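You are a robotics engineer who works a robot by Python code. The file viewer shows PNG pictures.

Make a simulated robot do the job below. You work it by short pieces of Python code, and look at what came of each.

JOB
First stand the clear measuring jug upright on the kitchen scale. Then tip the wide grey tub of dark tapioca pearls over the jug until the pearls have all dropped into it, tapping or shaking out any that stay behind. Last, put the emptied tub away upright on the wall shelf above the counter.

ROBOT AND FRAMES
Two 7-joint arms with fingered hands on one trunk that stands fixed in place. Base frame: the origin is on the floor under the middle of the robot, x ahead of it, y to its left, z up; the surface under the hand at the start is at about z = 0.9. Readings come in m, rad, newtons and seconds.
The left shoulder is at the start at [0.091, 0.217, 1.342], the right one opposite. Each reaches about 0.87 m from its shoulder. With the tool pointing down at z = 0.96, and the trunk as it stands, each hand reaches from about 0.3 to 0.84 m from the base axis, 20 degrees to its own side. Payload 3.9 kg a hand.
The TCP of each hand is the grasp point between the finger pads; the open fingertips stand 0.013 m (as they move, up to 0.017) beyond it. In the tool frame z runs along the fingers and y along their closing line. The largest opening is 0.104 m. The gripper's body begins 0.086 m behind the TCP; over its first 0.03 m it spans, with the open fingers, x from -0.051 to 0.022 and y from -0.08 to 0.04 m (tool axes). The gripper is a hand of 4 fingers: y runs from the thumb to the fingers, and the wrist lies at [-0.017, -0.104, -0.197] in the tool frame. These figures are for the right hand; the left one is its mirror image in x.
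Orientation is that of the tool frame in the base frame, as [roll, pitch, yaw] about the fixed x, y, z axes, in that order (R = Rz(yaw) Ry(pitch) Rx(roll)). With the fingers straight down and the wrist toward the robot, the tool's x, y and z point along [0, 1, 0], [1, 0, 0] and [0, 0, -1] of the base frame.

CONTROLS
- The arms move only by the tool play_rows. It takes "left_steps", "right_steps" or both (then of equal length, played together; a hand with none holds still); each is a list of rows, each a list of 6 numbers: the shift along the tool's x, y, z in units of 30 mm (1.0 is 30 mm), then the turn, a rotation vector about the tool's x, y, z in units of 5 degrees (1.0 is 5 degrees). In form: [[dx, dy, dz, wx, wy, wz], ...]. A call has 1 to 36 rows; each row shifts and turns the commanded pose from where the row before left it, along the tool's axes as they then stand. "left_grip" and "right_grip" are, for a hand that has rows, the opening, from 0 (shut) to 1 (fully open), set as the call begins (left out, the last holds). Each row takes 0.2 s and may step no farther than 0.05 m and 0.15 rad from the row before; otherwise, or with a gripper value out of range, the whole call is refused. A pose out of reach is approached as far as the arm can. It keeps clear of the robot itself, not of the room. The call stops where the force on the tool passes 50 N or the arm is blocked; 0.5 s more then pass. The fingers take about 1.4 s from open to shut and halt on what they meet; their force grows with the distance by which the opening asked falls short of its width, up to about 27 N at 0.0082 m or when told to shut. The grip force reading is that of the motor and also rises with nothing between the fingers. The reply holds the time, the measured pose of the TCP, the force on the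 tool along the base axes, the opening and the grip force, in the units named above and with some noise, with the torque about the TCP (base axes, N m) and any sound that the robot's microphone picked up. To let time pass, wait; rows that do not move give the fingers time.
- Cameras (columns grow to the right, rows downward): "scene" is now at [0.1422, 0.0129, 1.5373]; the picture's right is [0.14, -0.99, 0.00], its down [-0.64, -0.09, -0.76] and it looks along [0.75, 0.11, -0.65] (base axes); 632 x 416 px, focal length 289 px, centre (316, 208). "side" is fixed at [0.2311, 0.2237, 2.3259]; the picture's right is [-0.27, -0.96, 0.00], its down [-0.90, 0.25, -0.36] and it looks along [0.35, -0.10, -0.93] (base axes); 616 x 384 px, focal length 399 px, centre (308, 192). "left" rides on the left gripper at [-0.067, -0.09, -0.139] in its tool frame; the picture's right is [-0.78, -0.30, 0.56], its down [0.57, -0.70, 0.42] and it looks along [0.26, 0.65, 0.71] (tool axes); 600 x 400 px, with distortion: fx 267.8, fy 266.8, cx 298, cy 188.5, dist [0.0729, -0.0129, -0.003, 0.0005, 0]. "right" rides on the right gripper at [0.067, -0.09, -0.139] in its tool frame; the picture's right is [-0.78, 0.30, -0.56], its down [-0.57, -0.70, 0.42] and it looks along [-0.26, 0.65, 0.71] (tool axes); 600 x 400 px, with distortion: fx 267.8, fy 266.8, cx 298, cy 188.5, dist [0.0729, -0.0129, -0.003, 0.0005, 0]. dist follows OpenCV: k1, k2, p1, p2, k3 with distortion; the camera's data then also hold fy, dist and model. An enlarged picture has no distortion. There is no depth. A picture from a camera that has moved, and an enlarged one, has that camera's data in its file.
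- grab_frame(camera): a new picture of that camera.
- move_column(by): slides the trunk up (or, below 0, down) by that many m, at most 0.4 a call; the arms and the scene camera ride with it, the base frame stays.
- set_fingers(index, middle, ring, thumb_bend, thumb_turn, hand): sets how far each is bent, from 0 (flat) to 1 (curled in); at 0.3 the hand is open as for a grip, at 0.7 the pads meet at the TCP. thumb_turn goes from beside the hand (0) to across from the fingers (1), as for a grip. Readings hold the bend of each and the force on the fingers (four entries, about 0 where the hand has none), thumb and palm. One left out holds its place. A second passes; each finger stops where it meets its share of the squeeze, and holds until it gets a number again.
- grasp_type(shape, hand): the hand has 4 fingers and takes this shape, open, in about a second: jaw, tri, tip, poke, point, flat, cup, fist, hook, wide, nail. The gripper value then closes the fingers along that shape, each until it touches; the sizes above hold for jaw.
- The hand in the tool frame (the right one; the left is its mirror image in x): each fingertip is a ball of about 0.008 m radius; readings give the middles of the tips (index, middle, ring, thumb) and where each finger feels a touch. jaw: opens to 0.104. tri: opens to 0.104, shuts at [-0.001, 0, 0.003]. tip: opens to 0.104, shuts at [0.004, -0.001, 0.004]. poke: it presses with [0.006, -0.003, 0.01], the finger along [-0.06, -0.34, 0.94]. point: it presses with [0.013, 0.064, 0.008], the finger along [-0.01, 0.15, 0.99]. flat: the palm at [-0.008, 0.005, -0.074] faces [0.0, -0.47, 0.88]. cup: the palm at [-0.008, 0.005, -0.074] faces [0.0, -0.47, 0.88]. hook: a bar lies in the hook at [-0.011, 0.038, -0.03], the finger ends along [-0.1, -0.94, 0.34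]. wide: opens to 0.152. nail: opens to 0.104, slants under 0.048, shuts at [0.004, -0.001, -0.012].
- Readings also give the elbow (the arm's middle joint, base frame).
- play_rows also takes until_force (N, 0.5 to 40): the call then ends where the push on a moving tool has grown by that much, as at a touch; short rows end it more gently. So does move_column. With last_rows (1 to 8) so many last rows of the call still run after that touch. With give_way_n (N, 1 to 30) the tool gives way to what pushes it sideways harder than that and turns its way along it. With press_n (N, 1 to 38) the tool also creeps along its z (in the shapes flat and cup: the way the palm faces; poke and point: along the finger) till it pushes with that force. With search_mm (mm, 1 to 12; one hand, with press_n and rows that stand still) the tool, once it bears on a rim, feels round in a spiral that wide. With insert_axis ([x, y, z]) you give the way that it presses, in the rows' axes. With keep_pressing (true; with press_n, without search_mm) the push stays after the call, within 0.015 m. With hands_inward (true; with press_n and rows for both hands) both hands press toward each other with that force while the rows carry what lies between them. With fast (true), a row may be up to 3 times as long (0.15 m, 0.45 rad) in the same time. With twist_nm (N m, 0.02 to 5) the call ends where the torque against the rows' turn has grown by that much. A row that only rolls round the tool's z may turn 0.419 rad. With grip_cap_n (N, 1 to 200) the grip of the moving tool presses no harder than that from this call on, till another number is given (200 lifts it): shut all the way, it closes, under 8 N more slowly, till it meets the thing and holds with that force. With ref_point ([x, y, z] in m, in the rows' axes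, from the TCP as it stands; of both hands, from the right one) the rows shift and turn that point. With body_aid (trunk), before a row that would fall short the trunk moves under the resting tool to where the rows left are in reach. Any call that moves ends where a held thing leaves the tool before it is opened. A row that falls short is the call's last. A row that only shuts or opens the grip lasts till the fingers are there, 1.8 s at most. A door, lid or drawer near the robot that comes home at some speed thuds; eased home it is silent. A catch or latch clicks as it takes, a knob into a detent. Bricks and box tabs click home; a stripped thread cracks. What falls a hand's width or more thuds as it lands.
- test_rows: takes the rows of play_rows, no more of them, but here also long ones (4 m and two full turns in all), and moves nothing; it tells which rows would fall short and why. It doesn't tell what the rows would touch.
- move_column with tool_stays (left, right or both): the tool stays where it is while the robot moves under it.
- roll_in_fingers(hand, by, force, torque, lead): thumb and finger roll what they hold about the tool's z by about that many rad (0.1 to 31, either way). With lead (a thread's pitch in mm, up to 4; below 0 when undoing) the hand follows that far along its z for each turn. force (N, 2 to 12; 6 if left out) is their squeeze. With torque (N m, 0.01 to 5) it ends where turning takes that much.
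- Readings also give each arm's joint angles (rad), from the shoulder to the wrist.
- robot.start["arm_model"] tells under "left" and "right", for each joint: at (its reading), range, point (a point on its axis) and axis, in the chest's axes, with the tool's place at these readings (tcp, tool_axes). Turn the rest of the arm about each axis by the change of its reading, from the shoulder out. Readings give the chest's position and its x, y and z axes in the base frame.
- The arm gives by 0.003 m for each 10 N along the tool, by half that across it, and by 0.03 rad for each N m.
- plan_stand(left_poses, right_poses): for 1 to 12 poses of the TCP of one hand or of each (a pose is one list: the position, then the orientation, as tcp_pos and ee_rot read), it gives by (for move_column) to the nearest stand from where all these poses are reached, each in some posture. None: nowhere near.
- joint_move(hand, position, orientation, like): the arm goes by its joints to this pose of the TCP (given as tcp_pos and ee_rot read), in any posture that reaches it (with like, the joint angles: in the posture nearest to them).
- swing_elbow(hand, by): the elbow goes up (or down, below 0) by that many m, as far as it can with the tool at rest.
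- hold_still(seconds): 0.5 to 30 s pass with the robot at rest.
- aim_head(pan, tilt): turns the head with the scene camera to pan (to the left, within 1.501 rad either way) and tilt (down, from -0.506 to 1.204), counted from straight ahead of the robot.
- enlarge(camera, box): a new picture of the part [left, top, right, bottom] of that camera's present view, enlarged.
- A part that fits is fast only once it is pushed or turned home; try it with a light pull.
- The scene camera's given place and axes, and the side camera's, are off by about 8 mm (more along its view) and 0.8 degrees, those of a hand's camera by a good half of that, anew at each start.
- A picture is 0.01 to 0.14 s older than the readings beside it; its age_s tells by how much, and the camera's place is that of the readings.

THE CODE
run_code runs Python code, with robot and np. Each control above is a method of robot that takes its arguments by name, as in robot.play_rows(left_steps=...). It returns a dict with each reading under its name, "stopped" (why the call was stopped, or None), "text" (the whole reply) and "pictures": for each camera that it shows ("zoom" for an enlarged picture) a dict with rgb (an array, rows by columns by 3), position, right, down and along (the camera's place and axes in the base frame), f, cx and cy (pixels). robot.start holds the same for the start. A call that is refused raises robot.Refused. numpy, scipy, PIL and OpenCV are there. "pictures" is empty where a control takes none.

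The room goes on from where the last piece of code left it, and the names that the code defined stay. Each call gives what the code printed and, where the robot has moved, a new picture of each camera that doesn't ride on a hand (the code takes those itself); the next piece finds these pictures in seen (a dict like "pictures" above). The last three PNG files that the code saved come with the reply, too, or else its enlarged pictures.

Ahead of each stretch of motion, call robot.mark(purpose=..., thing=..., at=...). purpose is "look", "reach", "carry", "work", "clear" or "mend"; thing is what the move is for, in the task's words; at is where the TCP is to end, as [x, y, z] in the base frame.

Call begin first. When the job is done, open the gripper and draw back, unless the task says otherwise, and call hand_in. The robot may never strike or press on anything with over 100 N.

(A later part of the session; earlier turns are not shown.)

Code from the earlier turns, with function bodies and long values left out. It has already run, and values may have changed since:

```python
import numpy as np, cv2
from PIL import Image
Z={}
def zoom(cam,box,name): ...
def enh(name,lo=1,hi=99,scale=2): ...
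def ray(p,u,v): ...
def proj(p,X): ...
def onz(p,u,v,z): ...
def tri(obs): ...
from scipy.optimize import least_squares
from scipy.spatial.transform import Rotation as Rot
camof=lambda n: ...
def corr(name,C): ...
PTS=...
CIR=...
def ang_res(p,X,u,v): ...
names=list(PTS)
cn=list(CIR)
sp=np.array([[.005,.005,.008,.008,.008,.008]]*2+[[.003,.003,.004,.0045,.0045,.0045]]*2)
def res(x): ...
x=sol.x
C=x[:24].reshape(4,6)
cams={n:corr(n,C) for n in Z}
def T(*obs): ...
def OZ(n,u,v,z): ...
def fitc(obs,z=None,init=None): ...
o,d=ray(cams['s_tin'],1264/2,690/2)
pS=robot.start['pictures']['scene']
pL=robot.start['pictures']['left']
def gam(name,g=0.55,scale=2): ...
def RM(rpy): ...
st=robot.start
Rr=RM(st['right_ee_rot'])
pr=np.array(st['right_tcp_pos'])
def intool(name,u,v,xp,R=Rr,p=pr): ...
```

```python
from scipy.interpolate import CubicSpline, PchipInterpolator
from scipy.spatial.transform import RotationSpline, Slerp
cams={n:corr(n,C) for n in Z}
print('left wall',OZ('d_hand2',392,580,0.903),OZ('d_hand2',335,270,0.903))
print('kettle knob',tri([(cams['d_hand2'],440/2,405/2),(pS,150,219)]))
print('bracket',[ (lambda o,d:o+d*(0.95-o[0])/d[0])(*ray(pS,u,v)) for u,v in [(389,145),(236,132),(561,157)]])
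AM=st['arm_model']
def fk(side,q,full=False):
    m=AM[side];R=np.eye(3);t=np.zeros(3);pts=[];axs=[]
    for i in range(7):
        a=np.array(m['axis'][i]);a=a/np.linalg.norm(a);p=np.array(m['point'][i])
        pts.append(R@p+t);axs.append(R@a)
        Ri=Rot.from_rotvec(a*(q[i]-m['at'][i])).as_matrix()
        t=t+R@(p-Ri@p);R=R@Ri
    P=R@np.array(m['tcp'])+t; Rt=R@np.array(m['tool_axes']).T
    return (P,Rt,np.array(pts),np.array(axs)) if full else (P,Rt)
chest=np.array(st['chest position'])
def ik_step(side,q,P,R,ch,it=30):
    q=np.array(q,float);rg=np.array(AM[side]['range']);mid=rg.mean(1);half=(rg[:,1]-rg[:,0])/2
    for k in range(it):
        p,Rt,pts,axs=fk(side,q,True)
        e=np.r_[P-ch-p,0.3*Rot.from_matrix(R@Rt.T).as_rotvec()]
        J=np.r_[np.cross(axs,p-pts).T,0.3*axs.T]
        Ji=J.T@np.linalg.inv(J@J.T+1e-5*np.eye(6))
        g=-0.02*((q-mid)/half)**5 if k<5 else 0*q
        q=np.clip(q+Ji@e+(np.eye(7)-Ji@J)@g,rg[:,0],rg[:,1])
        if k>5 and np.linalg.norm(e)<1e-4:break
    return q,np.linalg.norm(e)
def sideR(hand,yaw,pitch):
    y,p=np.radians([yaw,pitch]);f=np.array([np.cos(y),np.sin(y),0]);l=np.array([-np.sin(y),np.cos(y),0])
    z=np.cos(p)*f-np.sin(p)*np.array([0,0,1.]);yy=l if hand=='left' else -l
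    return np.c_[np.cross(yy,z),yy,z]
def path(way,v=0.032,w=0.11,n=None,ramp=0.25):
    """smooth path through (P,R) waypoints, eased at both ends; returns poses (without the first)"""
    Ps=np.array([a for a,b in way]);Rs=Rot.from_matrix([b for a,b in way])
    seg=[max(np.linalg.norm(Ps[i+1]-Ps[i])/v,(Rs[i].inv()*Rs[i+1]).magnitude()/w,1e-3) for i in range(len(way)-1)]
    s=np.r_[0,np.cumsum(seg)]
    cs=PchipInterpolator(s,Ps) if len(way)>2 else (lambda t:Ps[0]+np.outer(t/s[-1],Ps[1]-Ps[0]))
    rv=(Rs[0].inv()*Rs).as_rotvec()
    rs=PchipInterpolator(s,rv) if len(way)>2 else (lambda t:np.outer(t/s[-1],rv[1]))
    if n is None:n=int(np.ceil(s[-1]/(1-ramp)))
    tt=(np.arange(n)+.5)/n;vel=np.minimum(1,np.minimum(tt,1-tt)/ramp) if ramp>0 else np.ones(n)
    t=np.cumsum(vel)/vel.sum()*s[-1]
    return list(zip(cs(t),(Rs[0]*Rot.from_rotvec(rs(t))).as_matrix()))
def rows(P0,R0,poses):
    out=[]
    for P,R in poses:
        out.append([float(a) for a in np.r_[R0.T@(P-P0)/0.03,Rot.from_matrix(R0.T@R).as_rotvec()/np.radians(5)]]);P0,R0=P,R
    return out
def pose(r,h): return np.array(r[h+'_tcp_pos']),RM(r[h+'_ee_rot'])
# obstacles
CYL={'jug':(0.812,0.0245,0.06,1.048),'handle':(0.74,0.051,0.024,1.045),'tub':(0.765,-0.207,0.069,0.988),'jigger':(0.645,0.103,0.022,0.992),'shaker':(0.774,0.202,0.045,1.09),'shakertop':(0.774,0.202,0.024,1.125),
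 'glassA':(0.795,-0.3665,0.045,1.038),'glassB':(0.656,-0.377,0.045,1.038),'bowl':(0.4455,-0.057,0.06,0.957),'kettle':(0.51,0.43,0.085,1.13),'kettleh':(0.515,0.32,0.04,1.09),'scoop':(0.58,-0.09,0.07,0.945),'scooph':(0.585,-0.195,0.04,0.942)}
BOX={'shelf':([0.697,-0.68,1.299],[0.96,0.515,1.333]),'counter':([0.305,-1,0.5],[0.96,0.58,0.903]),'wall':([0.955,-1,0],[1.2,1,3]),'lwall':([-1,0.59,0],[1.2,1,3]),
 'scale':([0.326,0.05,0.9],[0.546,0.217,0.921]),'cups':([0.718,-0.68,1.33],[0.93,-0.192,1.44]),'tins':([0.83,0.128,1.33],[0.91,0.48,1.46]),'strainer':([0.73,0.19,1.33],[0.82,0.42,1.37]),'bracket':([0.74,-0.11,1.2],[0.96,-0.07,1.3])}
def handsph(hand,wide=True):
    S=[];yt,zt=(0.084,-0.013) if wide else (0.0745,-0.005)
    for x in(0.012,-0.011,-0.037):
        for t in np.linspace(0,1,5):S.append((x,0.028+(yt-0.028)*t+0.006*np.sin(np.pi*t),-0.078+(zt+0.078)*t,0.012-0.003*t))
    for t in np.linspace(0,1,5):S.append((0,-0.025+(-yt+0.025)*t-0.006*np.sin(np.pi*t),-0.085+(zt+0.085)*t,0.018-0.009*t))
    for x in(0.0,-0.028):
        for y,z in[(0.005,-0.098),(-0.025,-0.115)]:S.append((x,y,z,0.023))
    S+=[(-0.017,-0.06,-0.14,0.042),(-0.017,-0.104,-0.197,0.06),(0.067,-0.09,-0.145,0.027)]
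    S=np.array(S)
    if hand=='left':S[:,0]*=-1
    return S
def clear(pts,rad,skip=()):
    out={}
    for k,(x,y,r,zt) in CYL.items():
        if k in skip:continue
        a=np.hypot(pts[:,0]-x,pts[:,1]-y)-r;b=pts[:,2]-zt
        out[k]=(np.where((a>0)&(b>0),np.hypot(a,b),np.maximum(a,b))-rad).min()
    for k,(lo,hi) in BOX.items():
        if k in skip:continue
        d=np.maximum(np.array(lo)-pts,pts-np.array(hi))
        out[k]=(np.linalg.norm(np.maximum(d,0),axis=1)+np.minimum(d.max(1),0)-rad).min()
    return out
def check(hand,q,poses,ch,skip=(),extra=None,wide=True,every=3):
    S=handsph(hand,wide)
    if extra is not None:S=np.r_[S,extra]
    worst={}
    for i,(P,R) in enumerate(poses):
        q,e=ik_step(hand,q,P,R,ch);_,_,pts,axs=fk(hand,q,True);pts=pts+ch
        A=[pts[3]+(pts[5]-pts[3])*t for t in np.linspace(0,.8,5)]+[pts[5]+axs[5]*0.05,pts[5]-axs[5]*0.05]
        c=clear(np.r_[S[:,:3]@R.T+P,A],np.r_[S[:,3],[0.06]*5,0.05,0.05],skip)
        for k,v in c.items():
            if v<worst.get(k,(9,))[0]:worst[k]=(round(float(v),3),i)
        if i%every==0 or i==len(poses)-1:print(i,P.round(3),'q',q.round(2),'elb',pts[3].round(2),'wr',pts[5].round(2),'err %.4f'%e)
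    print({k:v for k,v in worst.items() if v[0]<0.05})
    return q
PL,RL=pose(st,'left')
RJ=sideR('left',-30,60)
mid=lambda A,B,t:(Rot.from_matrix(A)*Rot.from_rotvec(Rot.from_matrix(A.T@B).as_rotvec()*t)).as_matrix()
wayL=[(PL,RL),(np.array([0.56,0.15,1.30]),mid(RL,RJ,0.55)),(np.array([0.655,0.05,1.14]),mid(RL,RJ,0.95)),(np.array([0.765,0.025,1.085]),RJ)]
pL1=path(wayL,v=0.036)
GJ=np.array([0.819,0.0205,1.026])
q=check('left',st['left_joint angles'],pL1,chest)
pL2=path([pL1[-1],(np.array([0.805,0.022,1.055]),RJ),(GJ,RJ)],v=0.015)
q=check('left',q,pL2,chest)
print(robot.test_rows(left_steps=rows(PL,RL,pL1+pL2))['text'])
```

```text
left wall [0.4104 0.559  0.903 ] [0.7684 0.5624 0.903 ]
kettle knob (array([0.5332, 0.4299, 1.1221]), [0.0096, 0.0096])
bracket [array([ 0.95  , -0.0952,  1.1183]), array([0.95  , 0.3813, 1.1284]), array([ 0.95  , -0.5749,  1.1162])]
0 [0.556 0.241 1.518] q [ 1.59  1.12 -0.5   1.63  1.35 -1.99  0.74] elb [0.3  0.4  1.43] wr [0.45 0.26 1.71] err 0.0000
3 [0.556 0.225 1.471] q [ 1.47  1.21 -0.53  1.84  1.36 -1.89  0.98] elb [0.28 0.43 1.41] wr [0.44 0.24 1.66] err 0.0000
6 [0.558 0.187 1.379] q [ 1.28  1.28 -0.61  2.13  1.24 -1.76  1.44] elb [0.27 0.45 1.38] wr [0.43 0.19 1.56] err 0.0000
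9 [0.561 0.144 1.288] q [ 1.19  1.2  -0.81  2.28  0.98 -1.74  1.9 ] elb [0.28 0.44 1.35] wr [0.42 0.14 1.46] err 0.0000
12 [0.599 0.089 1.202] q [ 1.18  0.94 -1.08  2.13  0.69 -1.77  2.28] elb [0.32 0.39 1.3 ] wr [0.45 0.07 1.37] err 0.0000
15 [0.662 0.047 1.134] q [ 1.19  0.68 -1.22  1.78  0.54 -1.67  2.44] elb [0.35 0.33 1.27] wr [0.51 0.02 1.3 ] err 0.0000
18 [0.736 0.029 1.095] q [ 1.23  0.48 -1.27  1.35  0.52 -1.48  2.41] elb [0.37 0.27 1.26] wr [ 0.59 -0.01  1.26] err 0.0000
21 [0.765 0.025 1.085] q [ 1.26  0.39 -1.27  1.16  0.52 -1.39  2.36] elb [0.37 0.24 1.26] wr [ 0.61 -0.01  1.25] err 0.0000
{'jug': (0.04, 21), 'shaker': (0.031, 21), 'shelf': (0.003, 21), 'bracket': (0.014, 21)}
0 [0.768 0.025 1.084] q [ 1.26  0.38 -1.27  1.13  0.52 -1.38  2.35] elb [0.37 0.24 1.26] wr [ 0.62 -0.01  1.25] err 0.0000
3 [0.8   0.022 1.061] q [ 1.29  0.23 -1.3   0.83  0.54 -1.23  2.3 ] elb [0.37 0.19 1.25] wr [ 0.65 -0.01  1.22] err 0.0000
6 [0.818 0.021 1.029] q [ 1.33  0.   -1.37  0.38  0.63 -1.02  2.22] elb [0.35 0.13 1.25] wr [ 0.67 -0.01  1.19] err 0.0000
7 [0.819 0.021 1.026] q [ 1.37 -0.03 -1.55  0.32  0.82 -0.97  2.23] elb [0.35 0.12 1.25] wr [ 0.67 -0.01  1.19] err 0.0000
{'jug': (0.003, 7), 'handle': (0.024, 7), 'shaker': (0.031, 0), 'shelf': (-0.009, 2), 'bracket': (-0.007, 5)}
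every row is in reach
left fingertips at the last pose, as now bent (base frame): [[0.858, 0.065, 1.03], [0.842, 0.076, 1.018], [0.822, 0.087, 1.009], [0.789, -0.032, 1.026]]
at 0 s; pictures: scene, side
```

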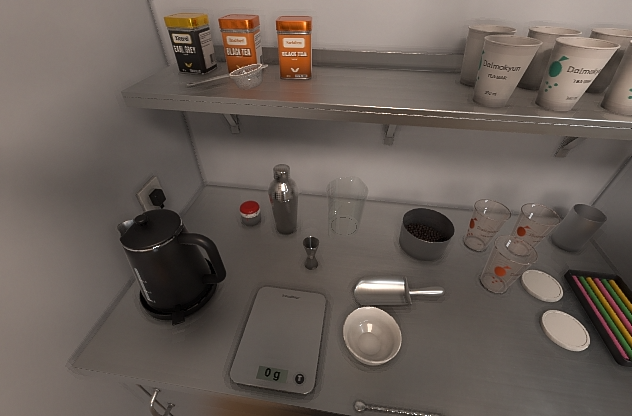

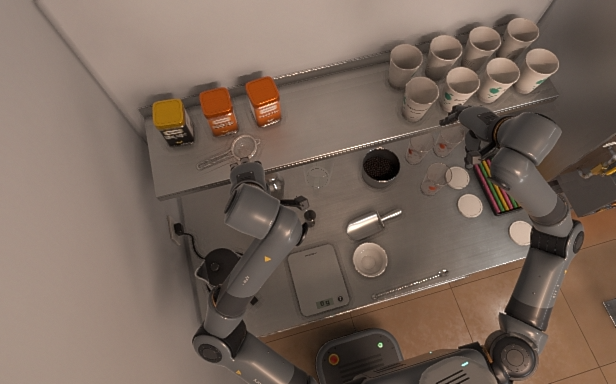

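```python
pD=robot.start['pictures']['side']
print('socket',tri([(cams['d_hand2'],306/2,288/2),(pS,150,196)]))
BOX['lwall']=([-1,0.56,0],[1.2,1,3])
RJ=sideR('left',-40,50)
fJ=np.array([np.cos(np.radians(-40)),np.sin(np.radians(-40)),0])
JC=np.array([0.812,0.0245,0])
GJ=JC+0.007*fJ+[0,0,1.024]
wayL=[(PL,RL),(np.array([0.565,0.16,1.30]),mid(RL,RJ,0.55)),(np.array([0.65,0.06,1.14]),mid(RL,RJ,0.95)),(np.array([0.765,0.028,1.085]),RJ)]
pL1=path(wayL,v=0.036)
q=check('left',st['left_joint angles'],pL1,chest)
pL2=path([pL1[-1],(np.array([0.803,0.023,1.055]),RJ),(GJ,RJ)],v=0.015)
q=check('left',q,pL2,chest)
RS=sideR('left',-40,50)
SC=np.array([0.46,0.133,0])
GS=SC+0.007*fJ+[0,0,1.024+0.0175]
pL3=path([(GJ,RJ),(GJ+[-0.02,0,0.035],RJ),(np.array([0.68,0.01,1.135]),RJ),(np.array([0.53,0.09,1.11]),RS),(GS+[0,0,0.015],RS)],v=0.03)
q=check('left',q,pL3,chest,skip=('jug','handle'))
print(robot.test_rows(left_steps=rows(PL,RL,pL1[2::3]+pL2[1::2]+pL3))['text'])
```

```text
socket (array([0.7062, 0.5608, 1.0402]), [0.002, 0.002])
0 [0.556 0.241 1.518] q [ 1.59  1.12 -0.5   1.63  1.35 -1.99  0.74] elb [0.3  0.4  1.43] wr [0.45 0.26 1.71] err 0.0000
3 [0.557 0.227 1.47 ] q [ 1.44  1.23 -0.5   1.84  1.38 -1.86  0.97] elb [0.28 0.43 1.41] wr [0.44 0.25 1.66] err 0.0000
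6 [0.56  0.194 1.377] q [ 1.18  1.32 -0.52  2.15  1.26 -1.65  1.39] elb [0.25 0.46 1.37] wr [0.43 0.22 1.56] err 0.0000
9 [0.567 0.153 1.286] q [ 1.02  1.28 -0.68  2.32  0.95 -1.54  1.82] elb [0.25 0.46 1.33] wr [0.42 0.18 1.45] err 0.0000
12 [0.603 0.098 1.198] q [ 0.96  1.03 -0.95  2.22  0.52 -1.54  2.19] elb [0.29 0.42 1.27] wr [0.44 0.12 1.35] err 0.0000
15 [0.661 0.054 1.131] q [ 0.96  0.77 -1.09  1.9   0.3  -1.45  2.35] elb [0.32 0.37 1.23] wr [0.49 0.07 1.27] err 0.0000
18 [0.736 0.033 1.094] q [ 1.02  0.57 -1.13  1.51  0.27 -1.27  2.35] elb [0.34 0.31 1.22] wr [0.56 0.04 1.23] err 0.0000
21 [0.765 0.028 1.085] q [ 1.06  0.49 -1.12  1.33  0.27 -1.19  2.32] elb [0.35 0.29 1.22] wr [0.59 0.04 1.22] err 0.0000
{'jug': (0.032, 21), 'shaker': (0.028, 18), 'shakertop': (0.049, 18), 'shelf': (0.036, 21), 'lwall': (0.036, 8)}
0 [0.768 0.028 1.083] q [ 1.06  0.48 -1.12  1.31  0.27 -1.18  2.31] elb [0.35 0.28 1.21] wr [0.59 0.04 1.22] err 0.0000
3 [0.799 0.024 1.06 ] q [ 1.09  0.37 -1.13  1.07  0.26 -1.06  2.29] elb [0.35 0.25 1.21] wr [0.62 0.03 1.2 ] err 0.0000
6 [0.816 0.02  1.028] q [ 1.1   0.26 -1.16  0.84  0.25 -0.93  2.29] elb [0.35 0.22 1.21] wr [0.64 0.03 1.17] err 0.0000
7 [0.817 0.02  1.024] q [ 1.1   0.25 -1.15  0.82  0.24 -0.91  2.29] elb [0.35 0.21 1.21] wr [0.64 0.03 1.16] err 0.0000
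{'jug': (-0.001, 7), 'handle': (0.014, 7), 'shaker': (0.033, 0), 'shelf': (0.024, 2), 'bracket': (0.026, 5)}
0 [0.816 0.02  1.027] q [ 1.1   0.25 -1.14  0.84  0.24 -0.93  2.29] elb [0.35 0.22 1.21] wr [0.64 0.03 1.17] err 0.0000
3 [0.793 0.02  1.064] q [ 1.06  0.36 -1.07  1.1   0.22 -1.09  2.26] elb [0.35 0.25 1.21] wr [0.62 0.03 1.2 ] err 0.0000
6 [0.722 0.013 1.122] q [ 0.97  0.48 -0.99  1.54  0.2  -1.39  2.25] elb [0.34 0.29 1.2 ] wr [0.55 0.02 1.26] err 0.0000
9 [0.643 0.019 1.133] q [ 0.84  0.56 -0.97  1.88  0.13 -1.58  2.28] elb [0.31 0.32 1.17] wr [0.47 0.03 1.27] err 0.0000
12 [0.564 0.068 1.119] q [ 0.61  0.73 -0.94  2.21  0.04 -1.66  2.29] elb [0.25 0.38 1.15] wr [0.39 0.08 1.26] err 0.0000
15 [0.497 0.109 1.09 ] q [ 0.36  0.88 -0.94  2.42 -0.11 -1.61  2.33] elb [0.18 0.42 1.14] wr [0.32 0.12 1.23] err 0.0000
18 [0.467 0.127 1.059] q [ 0.19  0.94 -0.95  2.46 -0.24 -1.52  2.35] elb [0.14 0.44 1.14] wr [0.29 0.14 1.2 ] err 0.0000
19 [0.465 0.129 1.056] q [ 0.17  0.93 -0.94  2.46 -0.26 -1.51  2.34] elb [0.13 0.44 1.14] wr [0.29 0.14 1.2 ] err 0.0000
{'shaker': (0.042, 4), 'shelf': (0.026, 3), 'bracket': (0.025, 1)}
every row is in reach
left fingertips at the last pose, as now bent (base frame): [[0.512, 0.166, 1.063], [0.499, 0.178, 1.047], [0.483, 0.191, 1.035], [0.427, 0.082, 1.056]]
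at 0 s; pictures: scene, side
```

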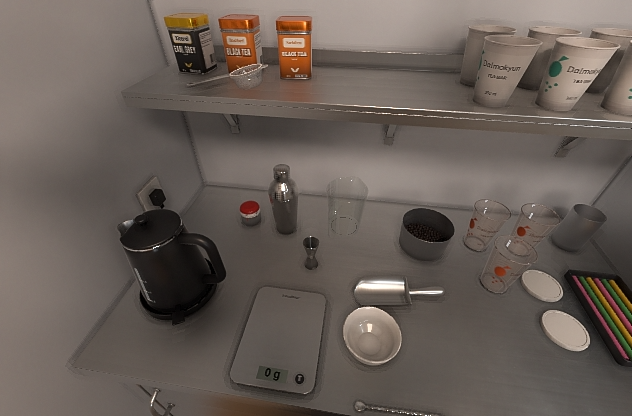

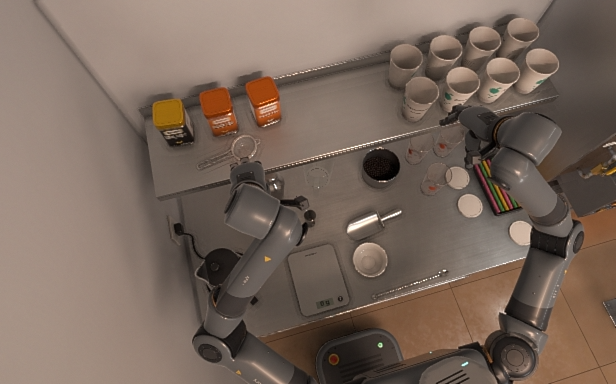

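```python
robot.mark(purpose='reach',thing='clear measuring jug',at=[float(a) for a in GJ])
r=robot.grasp_type(shape='wide',hand='left')
print(r['left_fingertips'],r['left_bend'],r['left_width'])
PL,RL=pose(r,'left')
wayL=[(PL,RL),(np.array([0.57,0.125,1.30]),mid(RL,RJ,0.55)),(np.array([0.65,0.05,1.14]),mid(RL,RJ,0.95)),(np.array([0.765,0.028,1.083]),RJ)]
pL1=path(wayL,v=0.036)
r=robot.play_rows(left_steps=rows(PL,RL,pL1))
print(r['text'])
g=robot.grab_frame(camera='left');Image.fromarray(g['pictures']['left']['rgb']).resize((1200,800),Image.BICUBIC).save('l1.png')
```

```text
[[-0.0143, 0.0811, -0.0133], [0.0112, 0.0826, -0.012], [0.0371, 0.0788, -0.0129], [0.0003, -0.0847, -0.0139]] [0.15, 0.17, 0.16, 0.0, 0.96] 0.1495
time: 5.7
left_tcp_pos: [0.7662, 0.0271, 1.083]
left_ee_rot: [-3.139, 0.694, 2.443]
left_ft_force: [0.0, 0.4, -0.5]
left_torque: [0.0, -0.02, 0.03]
left_width: 0.1519
left_gripper_force: 0.0
left_shape: wide
left_bend: [0.14, 0.16, 0.13, 0.0, 0.96]
left_finger forces: [0.0, 0.0, 0.1, 0.1, 0.0, 0.0]
left_fingertips: [[-0.0144, 0.0816, -0.0142], [0.0103, 0.0837, -0.0125], [0.0369, 0.0831, -0.0182], [0.0003, -0.0847, -0.0139]]
left_joint angles: [1.114, 0.525, -1.215, 1.34, 0.332, -1.171, 2.375]
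left_elbow: [0.353, 0.2864, 1.234]
right_tcp_pos: [0.5537, -0.2215, 1.5233]
right_ee_rot: [3.141, 0.0, 1.571]
right_ft_force: [0.2, 0.0, -0.7]
right_torque: [0.02, -0.01, 0.01]
right_width: 0.1037
right_gripper_force: 0.1
right_shape: jaw
right_bend: [0.3, 0.3, 0.3, 0.3, 0.98]
right_finger forces: [0.1, 0.1, 0.2, 0.0, 0.0, 0.1]
right_fingertips: [[0.012, 0.0587, 0.0032], [-0.012, 0.0594, 0.0043], [-0.0354, 0.0604, -0.0007], [0.0003, -0.061, 0.0015]]
right_joint angles: [1.634, 1.084, -0.522, 1.618, 1.342, -2.011, 0.77]
right_elbow: [0.307, -0.3896, 1.4373]
left joints allow a turn about the tool's z of: [2.618, -1.396]
trunk travel left (down, up): [-0.775, 0.165]
chest position: [0.0008, 0.0002, 1.322]
chest axes: [[1.0, 0.0, -0.0002], [0.0, 1.0, 0.0001], [0.0002, -0.0001, 1.0]]
head pan, tilt: [0.14, 0.705]
at 6 s; pictures: scene, side, l1.png
```

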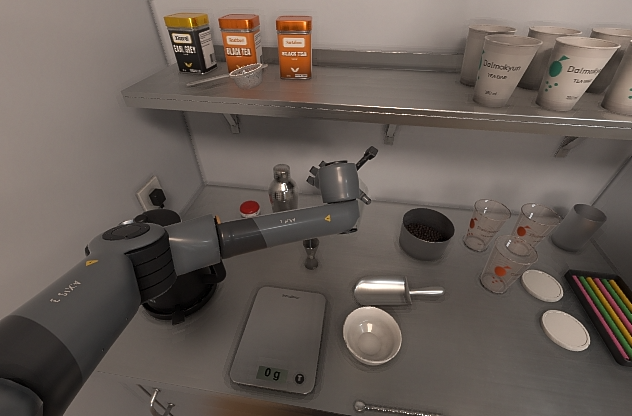

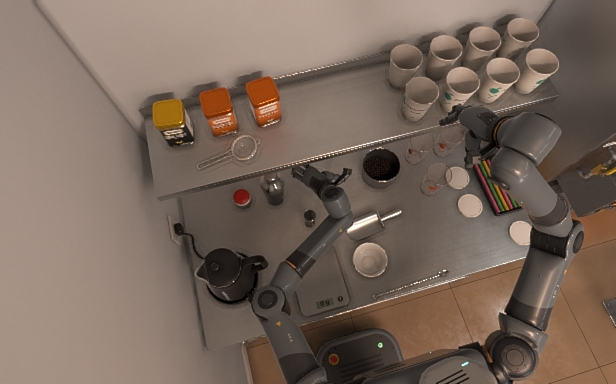

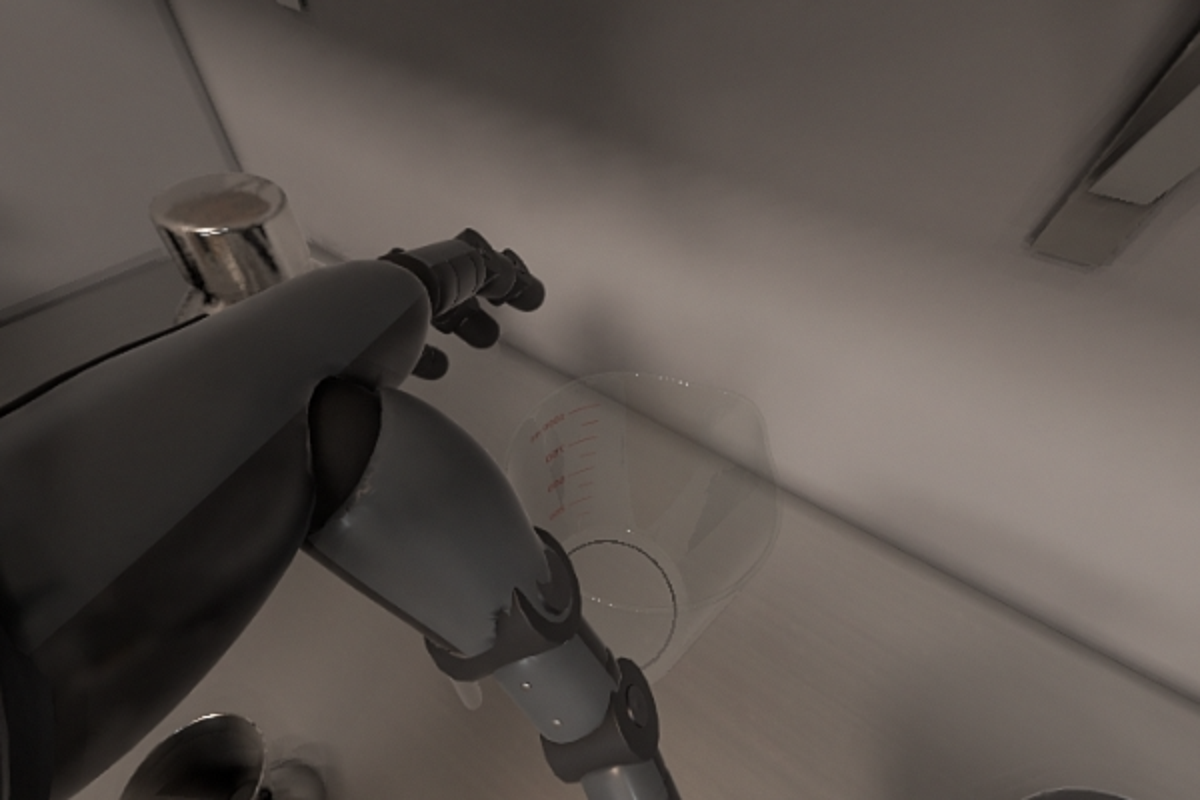

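```python
def corrp(p,ci):
    p=dict(p); c=C[ci]
    B=np.c_[p['right'],p['down'],p['along']]
    p['position']=np.array(p['position'])+B@c[:3]
    B2=B@Rot.from_rotvec(c[3:]).as_matrix()
    p['right'],p['down'],p['along']=B2[:,0],B2[:,1],B2[:,2]
    return p
def circ(c,r,n=48):
    t=np.linspace(0,2*np.pi,n,endpoint=False);return np.c_[c[0]+r*np.cos(t),c[1]+r*np.sin(t),np.full(n,c[2])]
def overlay(name,sets,g=0.6,scale=2):
    a=((Z[name]['rgb'].astype(np.float32)/255)**g*255).astype(np.uint8)
    a=cv2.resize(a,None,fx=scale,fy=scale,interpolation=cv2.INTER_CUBIC)
    p=corr(name,C)
    for X,col in sets:
        for u,v in proj(p,X):
            if abs(u)<5000 and abs(v)<5000: cv2.circle(a,(int(round((u+.25)*scale)),int(round((v+.25)*scale))),2,col,-1)
    Image.fromarray(a).save(name+'.png')
def zoom(cam,box,name):
    p=robot.enlarge(camera=cam,box=box)['pictures']['zoom'];Z[name]=p;Image.fromarray(p['rgb']).save(name+'.png');return p
def tips(r,h):
    P,R=pose(r,h);return np.array(r[h+'_fingertips'])@R.T+P
S=[(circ((0.812,0.0245,1.0479),0.0597),(0,255,0)),(circ((0.8115,0.0247,0.9045),0.0404),(0,255,0)),(tips(r,'left'),(255,0,0))]
zoom('left',[180,100,420,380],'l_pre');overlay('l_pre',S)
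zoom('side',[280,150,370,225],'d_pre');overlay('d_pre',S)
zoom('scene',[290,135,400,240],'s_pre');overlay('s_pre',S)
```

```text
at 6 s; pictures: l_pre.png, d_pre.png, s_pre.png
```

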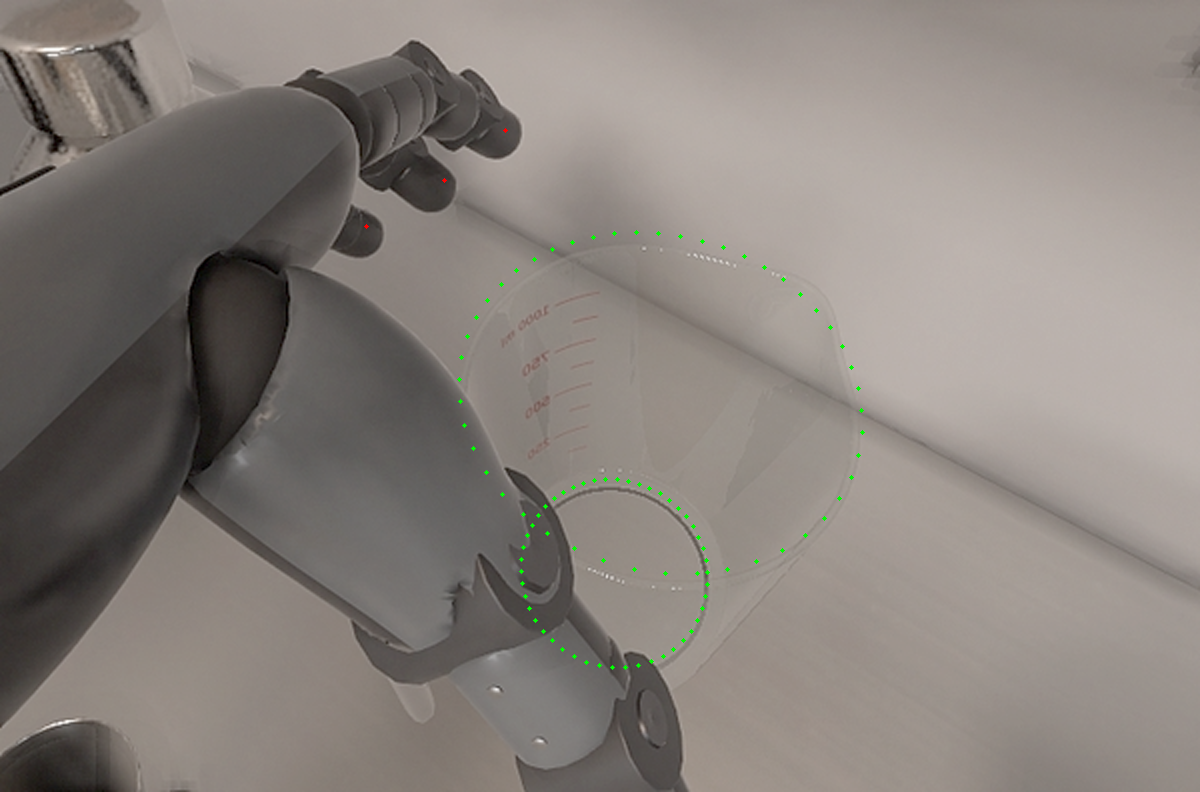

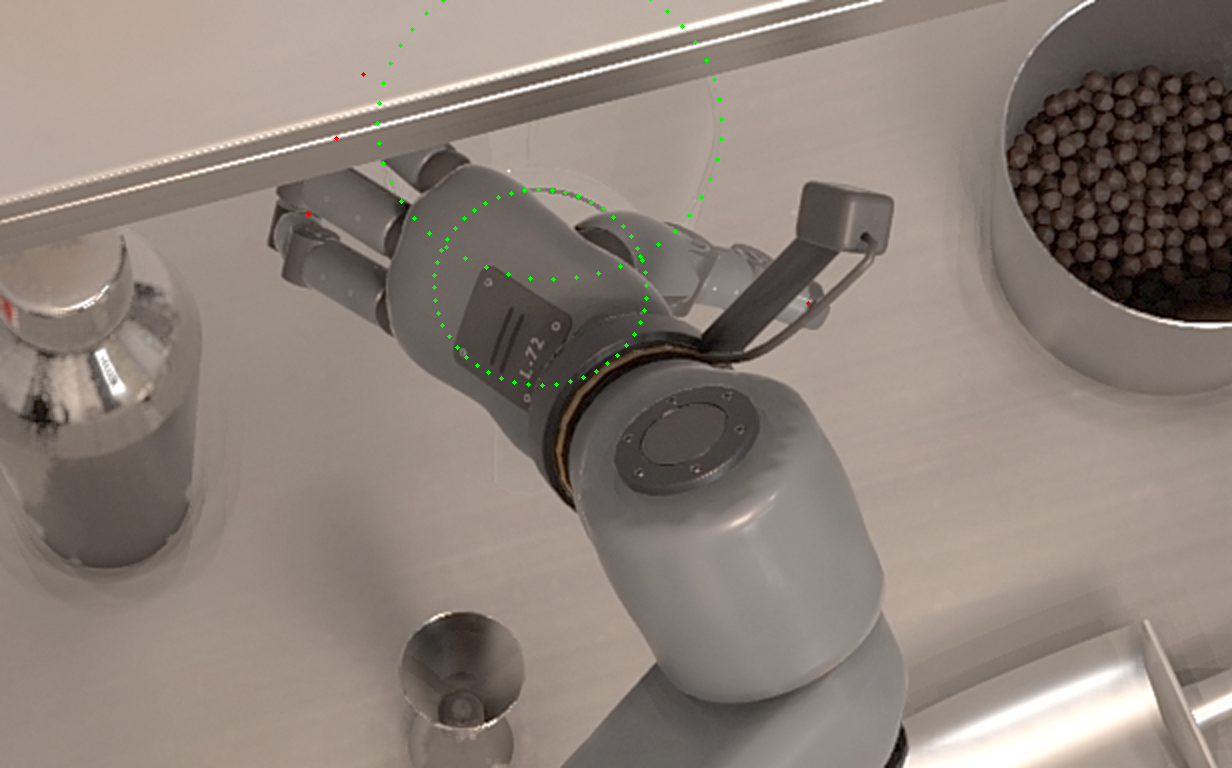

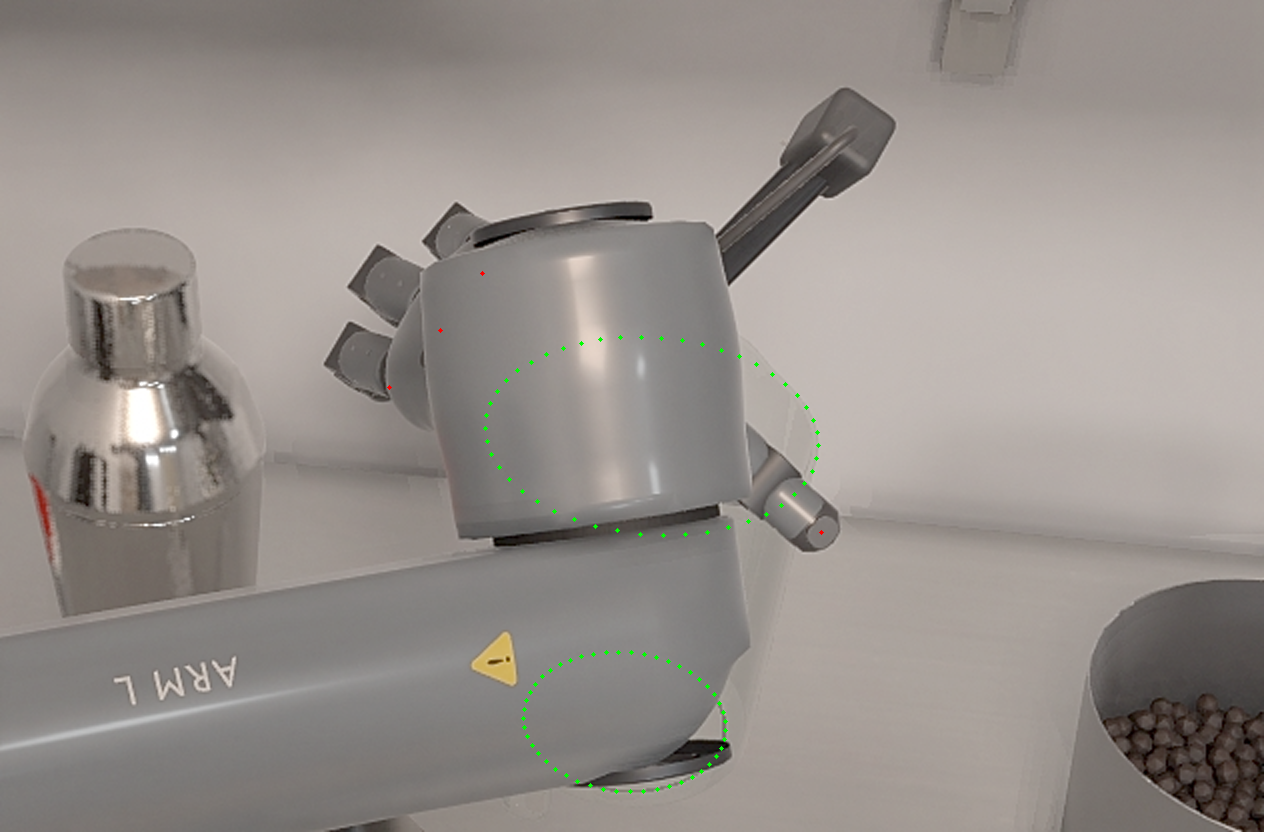

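```python
CIR['jugrim'][1]['l_pre']=[(466,380),(480,325),(530,277),(590,250),(645,245),(858,420),(850,480),(815,535),(750,575),(680,590),(600,576)]
CIR['ring'][1]['l_pre']=[(560,506),(610,488),(665,510),(700,555),(707,590),(695,636),(660,664)]
tl=tips(r,'left')
KNOWN=[('l_pre',497,135,tl[0]),('l_pre',432,187,tl[1]),('l_pre',360,234,tl[2]),('s_pre',818,528,tl[3])]
def BA(x0):
    def res(x):
        C=x[:24].reshape(4,6); P=x[24:24+3*len(names)].reshape(-1,3); Q=x[24+3*len(names):].reshape(-1,4)
        cams={n:corr(n,C) for n in Z}
        r=[(C/sp).ravel()]
        for k,X in zip(names,P):
            for n,u,v in PTS[k]:
                r.append(ang_res(cams[n],X,u,v)*cams[n]['f']/1.0)
        for k,q in zip(cn,Q):
            for n,l in CIR[k][1].items():
                for u,v in l:
                    X=onz(cams[n],u/2-.25,v/2-.25,q[2]); r.append([(np.linalg.norm(X[:2]-q[:2])-q[3])/0.001])
        for n,u,v,X in KNOWN:
            r.append(ang_res(cams[n],X,u,v)*np.linalg.norm(X-cams[n]['position'])/0.001)
        zs=P[:7,2]; r.append((zs-zs.mean())/0.001)
        return np.concatenate(r)
    return least_squares(res,x0,loss='soft_l1')
sol=BA(x)
x=sol.x;C=x[:24].reshape(4,6);P=x[24:24+3*len(names)].reshape(-1,3);Q=x[24+3*len(names):].reshape(-1,4)
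print(C, np.sqrt(np.mean(sol.fun**2)),np.abs(sol.fun).max(),sol.fun[-15:-7])
for k,X in zip(names,P):print(k,X)
for k,X in zip(cn,Q):print(k,X)
cams={n:corr(n,C) for n in Z}
P_,R_=pose(r,'left')
def tl_(X):return R_.T@(X-P_)
print('thumb ip',tl_(T(('l_pre',640,722),('d_pre',745,272))[0]), 'thumb mcp',tl_(T(('l_pre',520,565),('d_pre',690,255))[0]))
for lab,u,v,xp in [('tip',497,135,-0.014),('dip',482,97,-0.021),('pip',432,72,-0.022),('mcp',330,110,-0.02),('t_ip',652,718,-0.009),('tmcp',535,555,-0.011),('tcmc',245,350,-0.005)]:
    print(lab,intool('l_pre',u,v,xp,R_,P_))
```

```text
[[-0.0027 -0.0022 -0.0022 -0.0005 -0.0031 -0.0062]
 [-0.0006 -0.0011 -0.005   0.0042  0.0009  0.0051]
 [ 0.0052 -0.0051 -0.0004 -0.0005  0.0072  0.0015]
 [-0.0011  0.0006  0.0035 -0.0036 -0.0068 -0.0003]] 0.4326442104330294 1.737287479095628 [-0.2254  0.4222  0.9578 -0.0036 -0.807  -0.4019 -0.7898 -0.8054]
T [0.3498 0.0769 0.9178]
dTL [0.3619 0.1618 0.9179]
dTR [0.3614 0.1018 0.918 ]
dBR [0.3381 0.1022 0.9176]
dBL [0.3382 0.1619 0.9177]
H [0.5263 0.1495 0.9177]
r [0.5258 0.1132 0.9178]
leaf [0.834  0.1658 1.3476]
label [0.8353 0.1654 1.4069]
sc1 [ 0.6121 -0.1452  0.9382]
sc2 [ 0.544  -0.1539  0.9262]
shc [0.699  0.5132 1.3299]
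exp [0.8358 0.1522 1.3401]
dot [ 0.7764 -0.3388  0.9539]
dot2 [ 0.6198 -0.3668  0.9551]
bar [ 0.7301 -0.2248  1.3847]
shk [0.7754 0.2002 1.122 ]
tubrim [ 0.7657 -0.2097  0.9838  0.0692]
ring [0.8123 0.0226 0.9003 0.0404]
jugrim [0.8131 0.0223 1.0443 0.0597]
jig [0.6458 0.101  0.9885 0.0214]
thumb ip [-0.0006 -0.063  -0.0099] thumb mcp [-0.0117 -0.0478 -0.0506]
tip [-0.014   0.0842 -0.0125]
dip [-0.021   0.0797 -0.0283]
pip [-0.022   0.0658 -0.0513]
mcp [-0.02    0.0223 -0.0833]
t_ip [-0.009  -0.0657 -0.0212]
tmcp [-0.011  -0.0441 -0.0441]
tcmc [-0.005  -0.0199 -0.0883]
at 6 s; pictures: none, as the robot has not moved
```

```python
def chain(base,L,A):
    p=[np.array(base)]
    for l,a in zip(L,np.radians(A)):p.append(p[-1]+l*np.array([np.sin(a),np.cos(a)]))
    return np.array(p)
def finger(k,s):
    # s=0 wide, s=1 jaw-open; right-hand tool coordinates; returns sample points, radii, link id
    if k<3:
        A=np.array([54,31,11])+s*np.array([-23,-13,-7]);c=chain((0.0225,-0.083),(0.0545,0.0253,0.015),A)
        c=c+[[0,0],[0.001,0.001],[0.001,-0.004]][k];xs=np.linspace([0.008,-0.014,-0.036][k],[0.0144-0.0024*s,-0.011,-0.037+0.002*s][k],4);rr=[0.011,0.0095,0.0085,0.008]
    else:
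        A=-(np.array([32,42,60])+s*np.array([-8,-18,-37]));c=chain((-0.02,-0.088),(0.0483,0.0298,0.0212),A);xs=np.zeros(4);rr=[0.018,0.012,0.0095,0.008]
    t=np.linspace(0,3,61)
    return np.c_[np.interp(t,range(4),xs),np.interp(t,range(4),c[:,0]),np.interp(t,range(4),c[:,1])],np.interp(t,range(4),rr),t
def sdf(X,rt,taper):
    # solid vessel, rim at z=0, axis at origin
    rho=np.hypot(X[:,0],X[:,1]);z=X[:,2];e=X[:,:2]/rho[:,None]
    a=rho-rt
    wall=(a-taper*z)/np.hypot(1,taper);nw=np.c_[e,np.full(len(z),-taper)]/np.hypot(1,taper)
    above=z+taper*a>0
    d=np.where(above,np.hypot(a,z),wall);n=np.where(above[:,None],np.c_[e*a[:,None],z]/np.hypot(a,z)[:,None],nw)
    return d,n
def graspR(hand,yaw,pitch,roll):
    # roll>0 lowers the finger side
    R=sideR(hand,yaw,pitch);f=np.array([np.cos(np.radians(yaw)),np.sin(np.radians(yaw)),0])
    return Rot.from_rotvec(f*np.radians(roll)*(1 if hand=='right' else -1)).as_matrix()@R
def contacts(pitch,roll,fo,de,depth,rt,taper,verbose=False):
    R=graspR('right',0,pitch,roll);P=np.array([fo,de,-depth])   # thumb on +y; de shifts the hand to the thumb side
    out=[];pre=[]
    for k in range(4):
        got=None
        for s in np.linspace(0,1.6,65):
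            X,rr,t=finger(k,s);X=X@R.T+P;d,n=sdf(X,rt,taper);d=d-rr;i=d.argmin()
            if s==0:pre.append(d[i])
            if d[i]<=0: got=(s,t[i],X[i]-n[i]*rr[i],-n[i],X[-1][2]);break
        out.append(got)
    if any(o is None for o in out):return None
    pf=np.mean([o[2] for o in out[:3]],0);nf=np.mean([o[3] for o in out[:3]],0);nf/=np.linalg.norm(nf)
    L=pf-out[3][2];L/=np.linalg.norm(L)
    at=np.degrees(np.arccos(L@out[3][3]));af=np.degrees(np.arccos(-L@nf))
    if verbose:
        for k,o in enumerate(out):print('  ',k,'s %.2f link %.2f'%o[:2],o[2],o[3],'tipz %.3f pre %.4f'%(o[4],pre[k]))
    return at,af,min(pre),out
import itertools
res_=[]
for pitch,roll,fo,de,depth in itertools.product([50],[0,6,12,18],[0.0,0.007,0.014],[0.004,0.008,0.012],[0.01,0.015,0.02,0.025]):
    c=contacts(pitch,roll,fo,de,depth,0.0597,0.06)
    if c and c[2]>0.001 and c[3][3][4]<-0.003 and c[3][0][4]<-0.005:res_.append((max(c[0],c[1]),pitch,roll,fo,de,depth,c[0],c[1],c[2],c[3][3][1],c[3][3][4]))
for a in sorted(res_)[:12]:print(np.round(a,3))
```

```text
[37.181 50.     6.     0.     0.012  0.015 37.181 20.257  0.004  1.95  -0.007]
[41.169 50.     6.     0.     0.008  0.015 41.169 23.487  0.007  2.    -0.004]
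[42.502 50.     6.     0.     0.012  0.02  42.502 32.76   0.002  1.7   -0.008]
[43.101 50.     6.     0.007  0.008  0.015 43.101 22.833  0.004  2.    -0.003]
[46.414 50.     6.     0.     0.008  0.02  46.414 32.435  0.003  1.75  -0.004]
[50.267 50.     6.     0.007  0.008  0.02  50.267 35.529  0.001  1.75  -0.003]
[50.885 50.     6.     0.014  0.008  0.015 50.885 28.76   0.001  2.    -0.003]
at 6 s; pictures: none, as the robot has not moved
```

```python
from scipy.optimize import linprog
def feas(cs,mu,W,com,Fsq,share=(0.15,0.6)):
    cols=[];own=[]
    for k,(p,n) in enumerate(cs):
        t1=np.cross(n,[0.3,0.2,0.93]);t1/=np.linalg.norm(t1);t2=np.cross(n,t1)
        for a in np.linspace(0,2*np.pi,12,endpoint=False):
            f=n+mu*(np.cos(a)*t1+np.sin(a)*t2);cols.append(np.r_[f,np.cross(p-com,f)/0.05]);own.append(k)
    A=np.array(cols).T;own=np.array(own);K=len(cs)
    Aeq=np.r_[A,[(own==K-1)*1.0]];beq=np.r_[-W,0,0,0,Fsq]
    Aub=np.array([(own==k)*1.0 for k in range(K-1)]+[(own==k)*-1.0 for k in range(K-1)]);bub=[Fsq*share[1]]*(K-1)+[-Fsq*share[0]]*(K-1)
    return linprog(np.zeros(len(own)),A_ub=Aub,b_ub=bub,A_eq=Aeq,b_eq=beq).status==0
def minmu(cs,W,com,Fsq):
    lo,hi=0,2
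    for i in range(8):
        m=(lo+hi)/2
        if feas(cs,m,W,com,Fsq):hi=m
        else:lo=m
    return hi
def palmclear(pitch,roll,fo,de,depth,rt,taper):
    R=graspR('right',0,pitch,roll);P=np.array([fo,de,-depth])
    X=np.array([(x,y,-0.074+(y-0.005)*0.534) for x in np.linspace(-0.047,0.02,8) for y in np.linspace(-0.04,0.02,6)])@R.T+P
    return sdf(X,rt,taper)[0].min()
def scan(rt,taper,W,com,pitches,rolls,fos,des,depths):
    out=[]
    for a in itertools.product(pitches,rolls,fos,des,depths):
        c=contacts(*a,rt,taper)
        if c and c[2]>0.001 and c[3][3][4]<-0.003 and c[3][0][4]<-0.004 and max(c[0],c[1])<45 and palmclear(*a,rt,taper)>0.001:
            out.append((minmu([(o[2],o[3]) for o in c[3]],np.array([0,0,-W]),np.array(com),20),)+a+(c[0],c[1],c[2],c[3][3][1],c[3][3][4]))
    return sorted(out)
print('jug')
oj=scan(0.0597,0.06,1.3,(-0.01,0,-0.08),[30,40,50],[0,6,12],[-0.014,-0.007,0,0.007],[0.006,0.012],[0.015,0.02,0.03])
for p_ in(30,40,50):
    for a in [o for o in oj if o[1]==p_][:3]:print(np.round(a,3))
print('tub')
ot=scan(0.0692,0.06,3.5,(0,0,-0.06),[10,20,30,40],[0,6,12],[-0.028,-0.021,-0.014,-0.007],[0.0,0.005,0.01],[0.015,0.022,0.03])
for p_ in(10,20,30,40):
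    for a in [o for o in ot if o[1]==p_][:3]:print(np.round(a,3))
# handle outline in its own vertical plane
hd=np.array([np.cos(np.radians(160)),np.sin(np.radians(160)),0]);hn=np.array([-hd[1],hd[0],0]);JC=np.array([0.8131,0.0223,0])
for lab,l,off in [('near edge',[(490,415),(440,432),(380,460),(345,490),(338,520),(343,600)],0.0105),('far edge',[(425,368),(370,388),(310,412),(275,455),(280,530),(288,590)],-0.0105)]:
    for u,v in l:
        o,d=ray(cams['r_jug'],u/2-.25,v/2-.25);X=o+d*(off-(o-JC)@hn)/(d@hn);print(lab,round((X-JC)@hd,4),round(X[2],4))
print(T(('r_jug',318,606),('s_jug2',440,715),('l_jug',692,775),('d_jug',283*2,298*2),('l_pre',418,705)))
print(T(('r_jug',305,470),('s_jug2',447,470),('l_jug',660,650)),T(('r_jug',455,400),('s_jug2',520,360),('l_jug',608,510)))
```

```text
jug
[ 0.508 30.     6.    -0.007  0.012  0.015 25.275 26.022  0.006  1.6   -0.007]
[ 0.578 30.     0.    -0.014  0.012  0.03  30.602 29.008  0.006  1.6   -0.032]
[ 0.594 30.     6.    -0.014  0.012  0.015 25.198 29.177  0.007  1.75  -0.009]
[ 0.562 40.     6.    -0.007  0.012  0.015 29.396 23.218  0.005  1.8   -0.007]
[ 0.57  40.     6.    -0.014  0.006  0.015 27.703 27.173  0.008  1.9   -0.006]
[ 0.57  40.     6.    -0.014  0.012  0.015 25.081 27.558  0.006  1.85  -0.009]
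[ 0.562 50.     6.    -0.014  0.012  0.015 27.821 26.007  0.005  1.95  -0.01 ]
[ 0.57  50.     6.    -0.007  0.012  0.015 29.77  21.285  0.004  1.95  -0.008]
[ 0.586 50.     6.    -0.014  0.012  0.02  27.822 31.914  0.006  1.75  -0.013]
tub
[ 0.727 10.     0.    -0.028  0.01   0.03  31.539 30.802  0.006  2.3   -0.03 ]
[ 0.734 10.     0.    -0.021  0.01   0.03  31.929 30.849  0.003  1.8   -0.03 ]
[ 0.742 10.     0.    -0.028  0.01   0.022 31.924 31.226  0.006  2.25  -0.022]
[ 0.727 20.     0.    -0.028  0.01   0.03  33.463 32.776  0.005  2.1   -0.031]
[ 0.742 20.     0.    -0.028  0.01   0.022 33.849 33.13   0.004  2.05  -0.022]
[ 0.75  20.     0.    -0.021  0.01   0.03  34.389 33.416  0.002  1.6   -0.029]
[ 0.758 30.     0.    -0.028  0.01   0.03  36.062 35.22   0.003  1.85  -0.03 ]
[ 0.758 30.     6.    -0.021  0.01   0.015 32.929 33.698  0.002  1.7   -0.004]
[ 0.781 30.     6.    -0.028  0.01   0.015 33.536 36.192  0.004  1.9   -0.007]
[ 0.703 40.     6.    -0.028  0.01   0.015 31.746 34.816  0.003  2.    -0.006]
[ 0.781 40.     6.    -0.028  0.005  0.015 34.34  34.847  0.006  2.    -0.003]
[ 0.797 40.     6.    -0.021  0.01   0.022 34.498 35.58   0.001  1.5   -0.006]
near edge 0.0542 1.0378
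near edge 0.0681 1.0396
near edge 0.084 1.037
near edge 0.093 1.0273
near edge 0.0946 1.0102
near edge 0.0926 0.9538
far edge 0.059 1.0356
far edge 0.0738 1.036
far edge 0.0894 1.0351
far edge 0.0984 1.0179
far edge 0.0975 0.9697
far edge 0.0956 0.9255
(array([0.7258, 0.0537, 0.9342]), [0.0016, 0.0008, 0.0023, 0.0017, 0.003])
(array([0.7231, 0.0553, 1.0276]), [0.0019, 0.0006, 0.0018]) (array([0.7589, 0.0412, 1.0361]), [0.0013, 0.001, 0.0012])
at 6 s; pictures: none, as the robot has not moved
```

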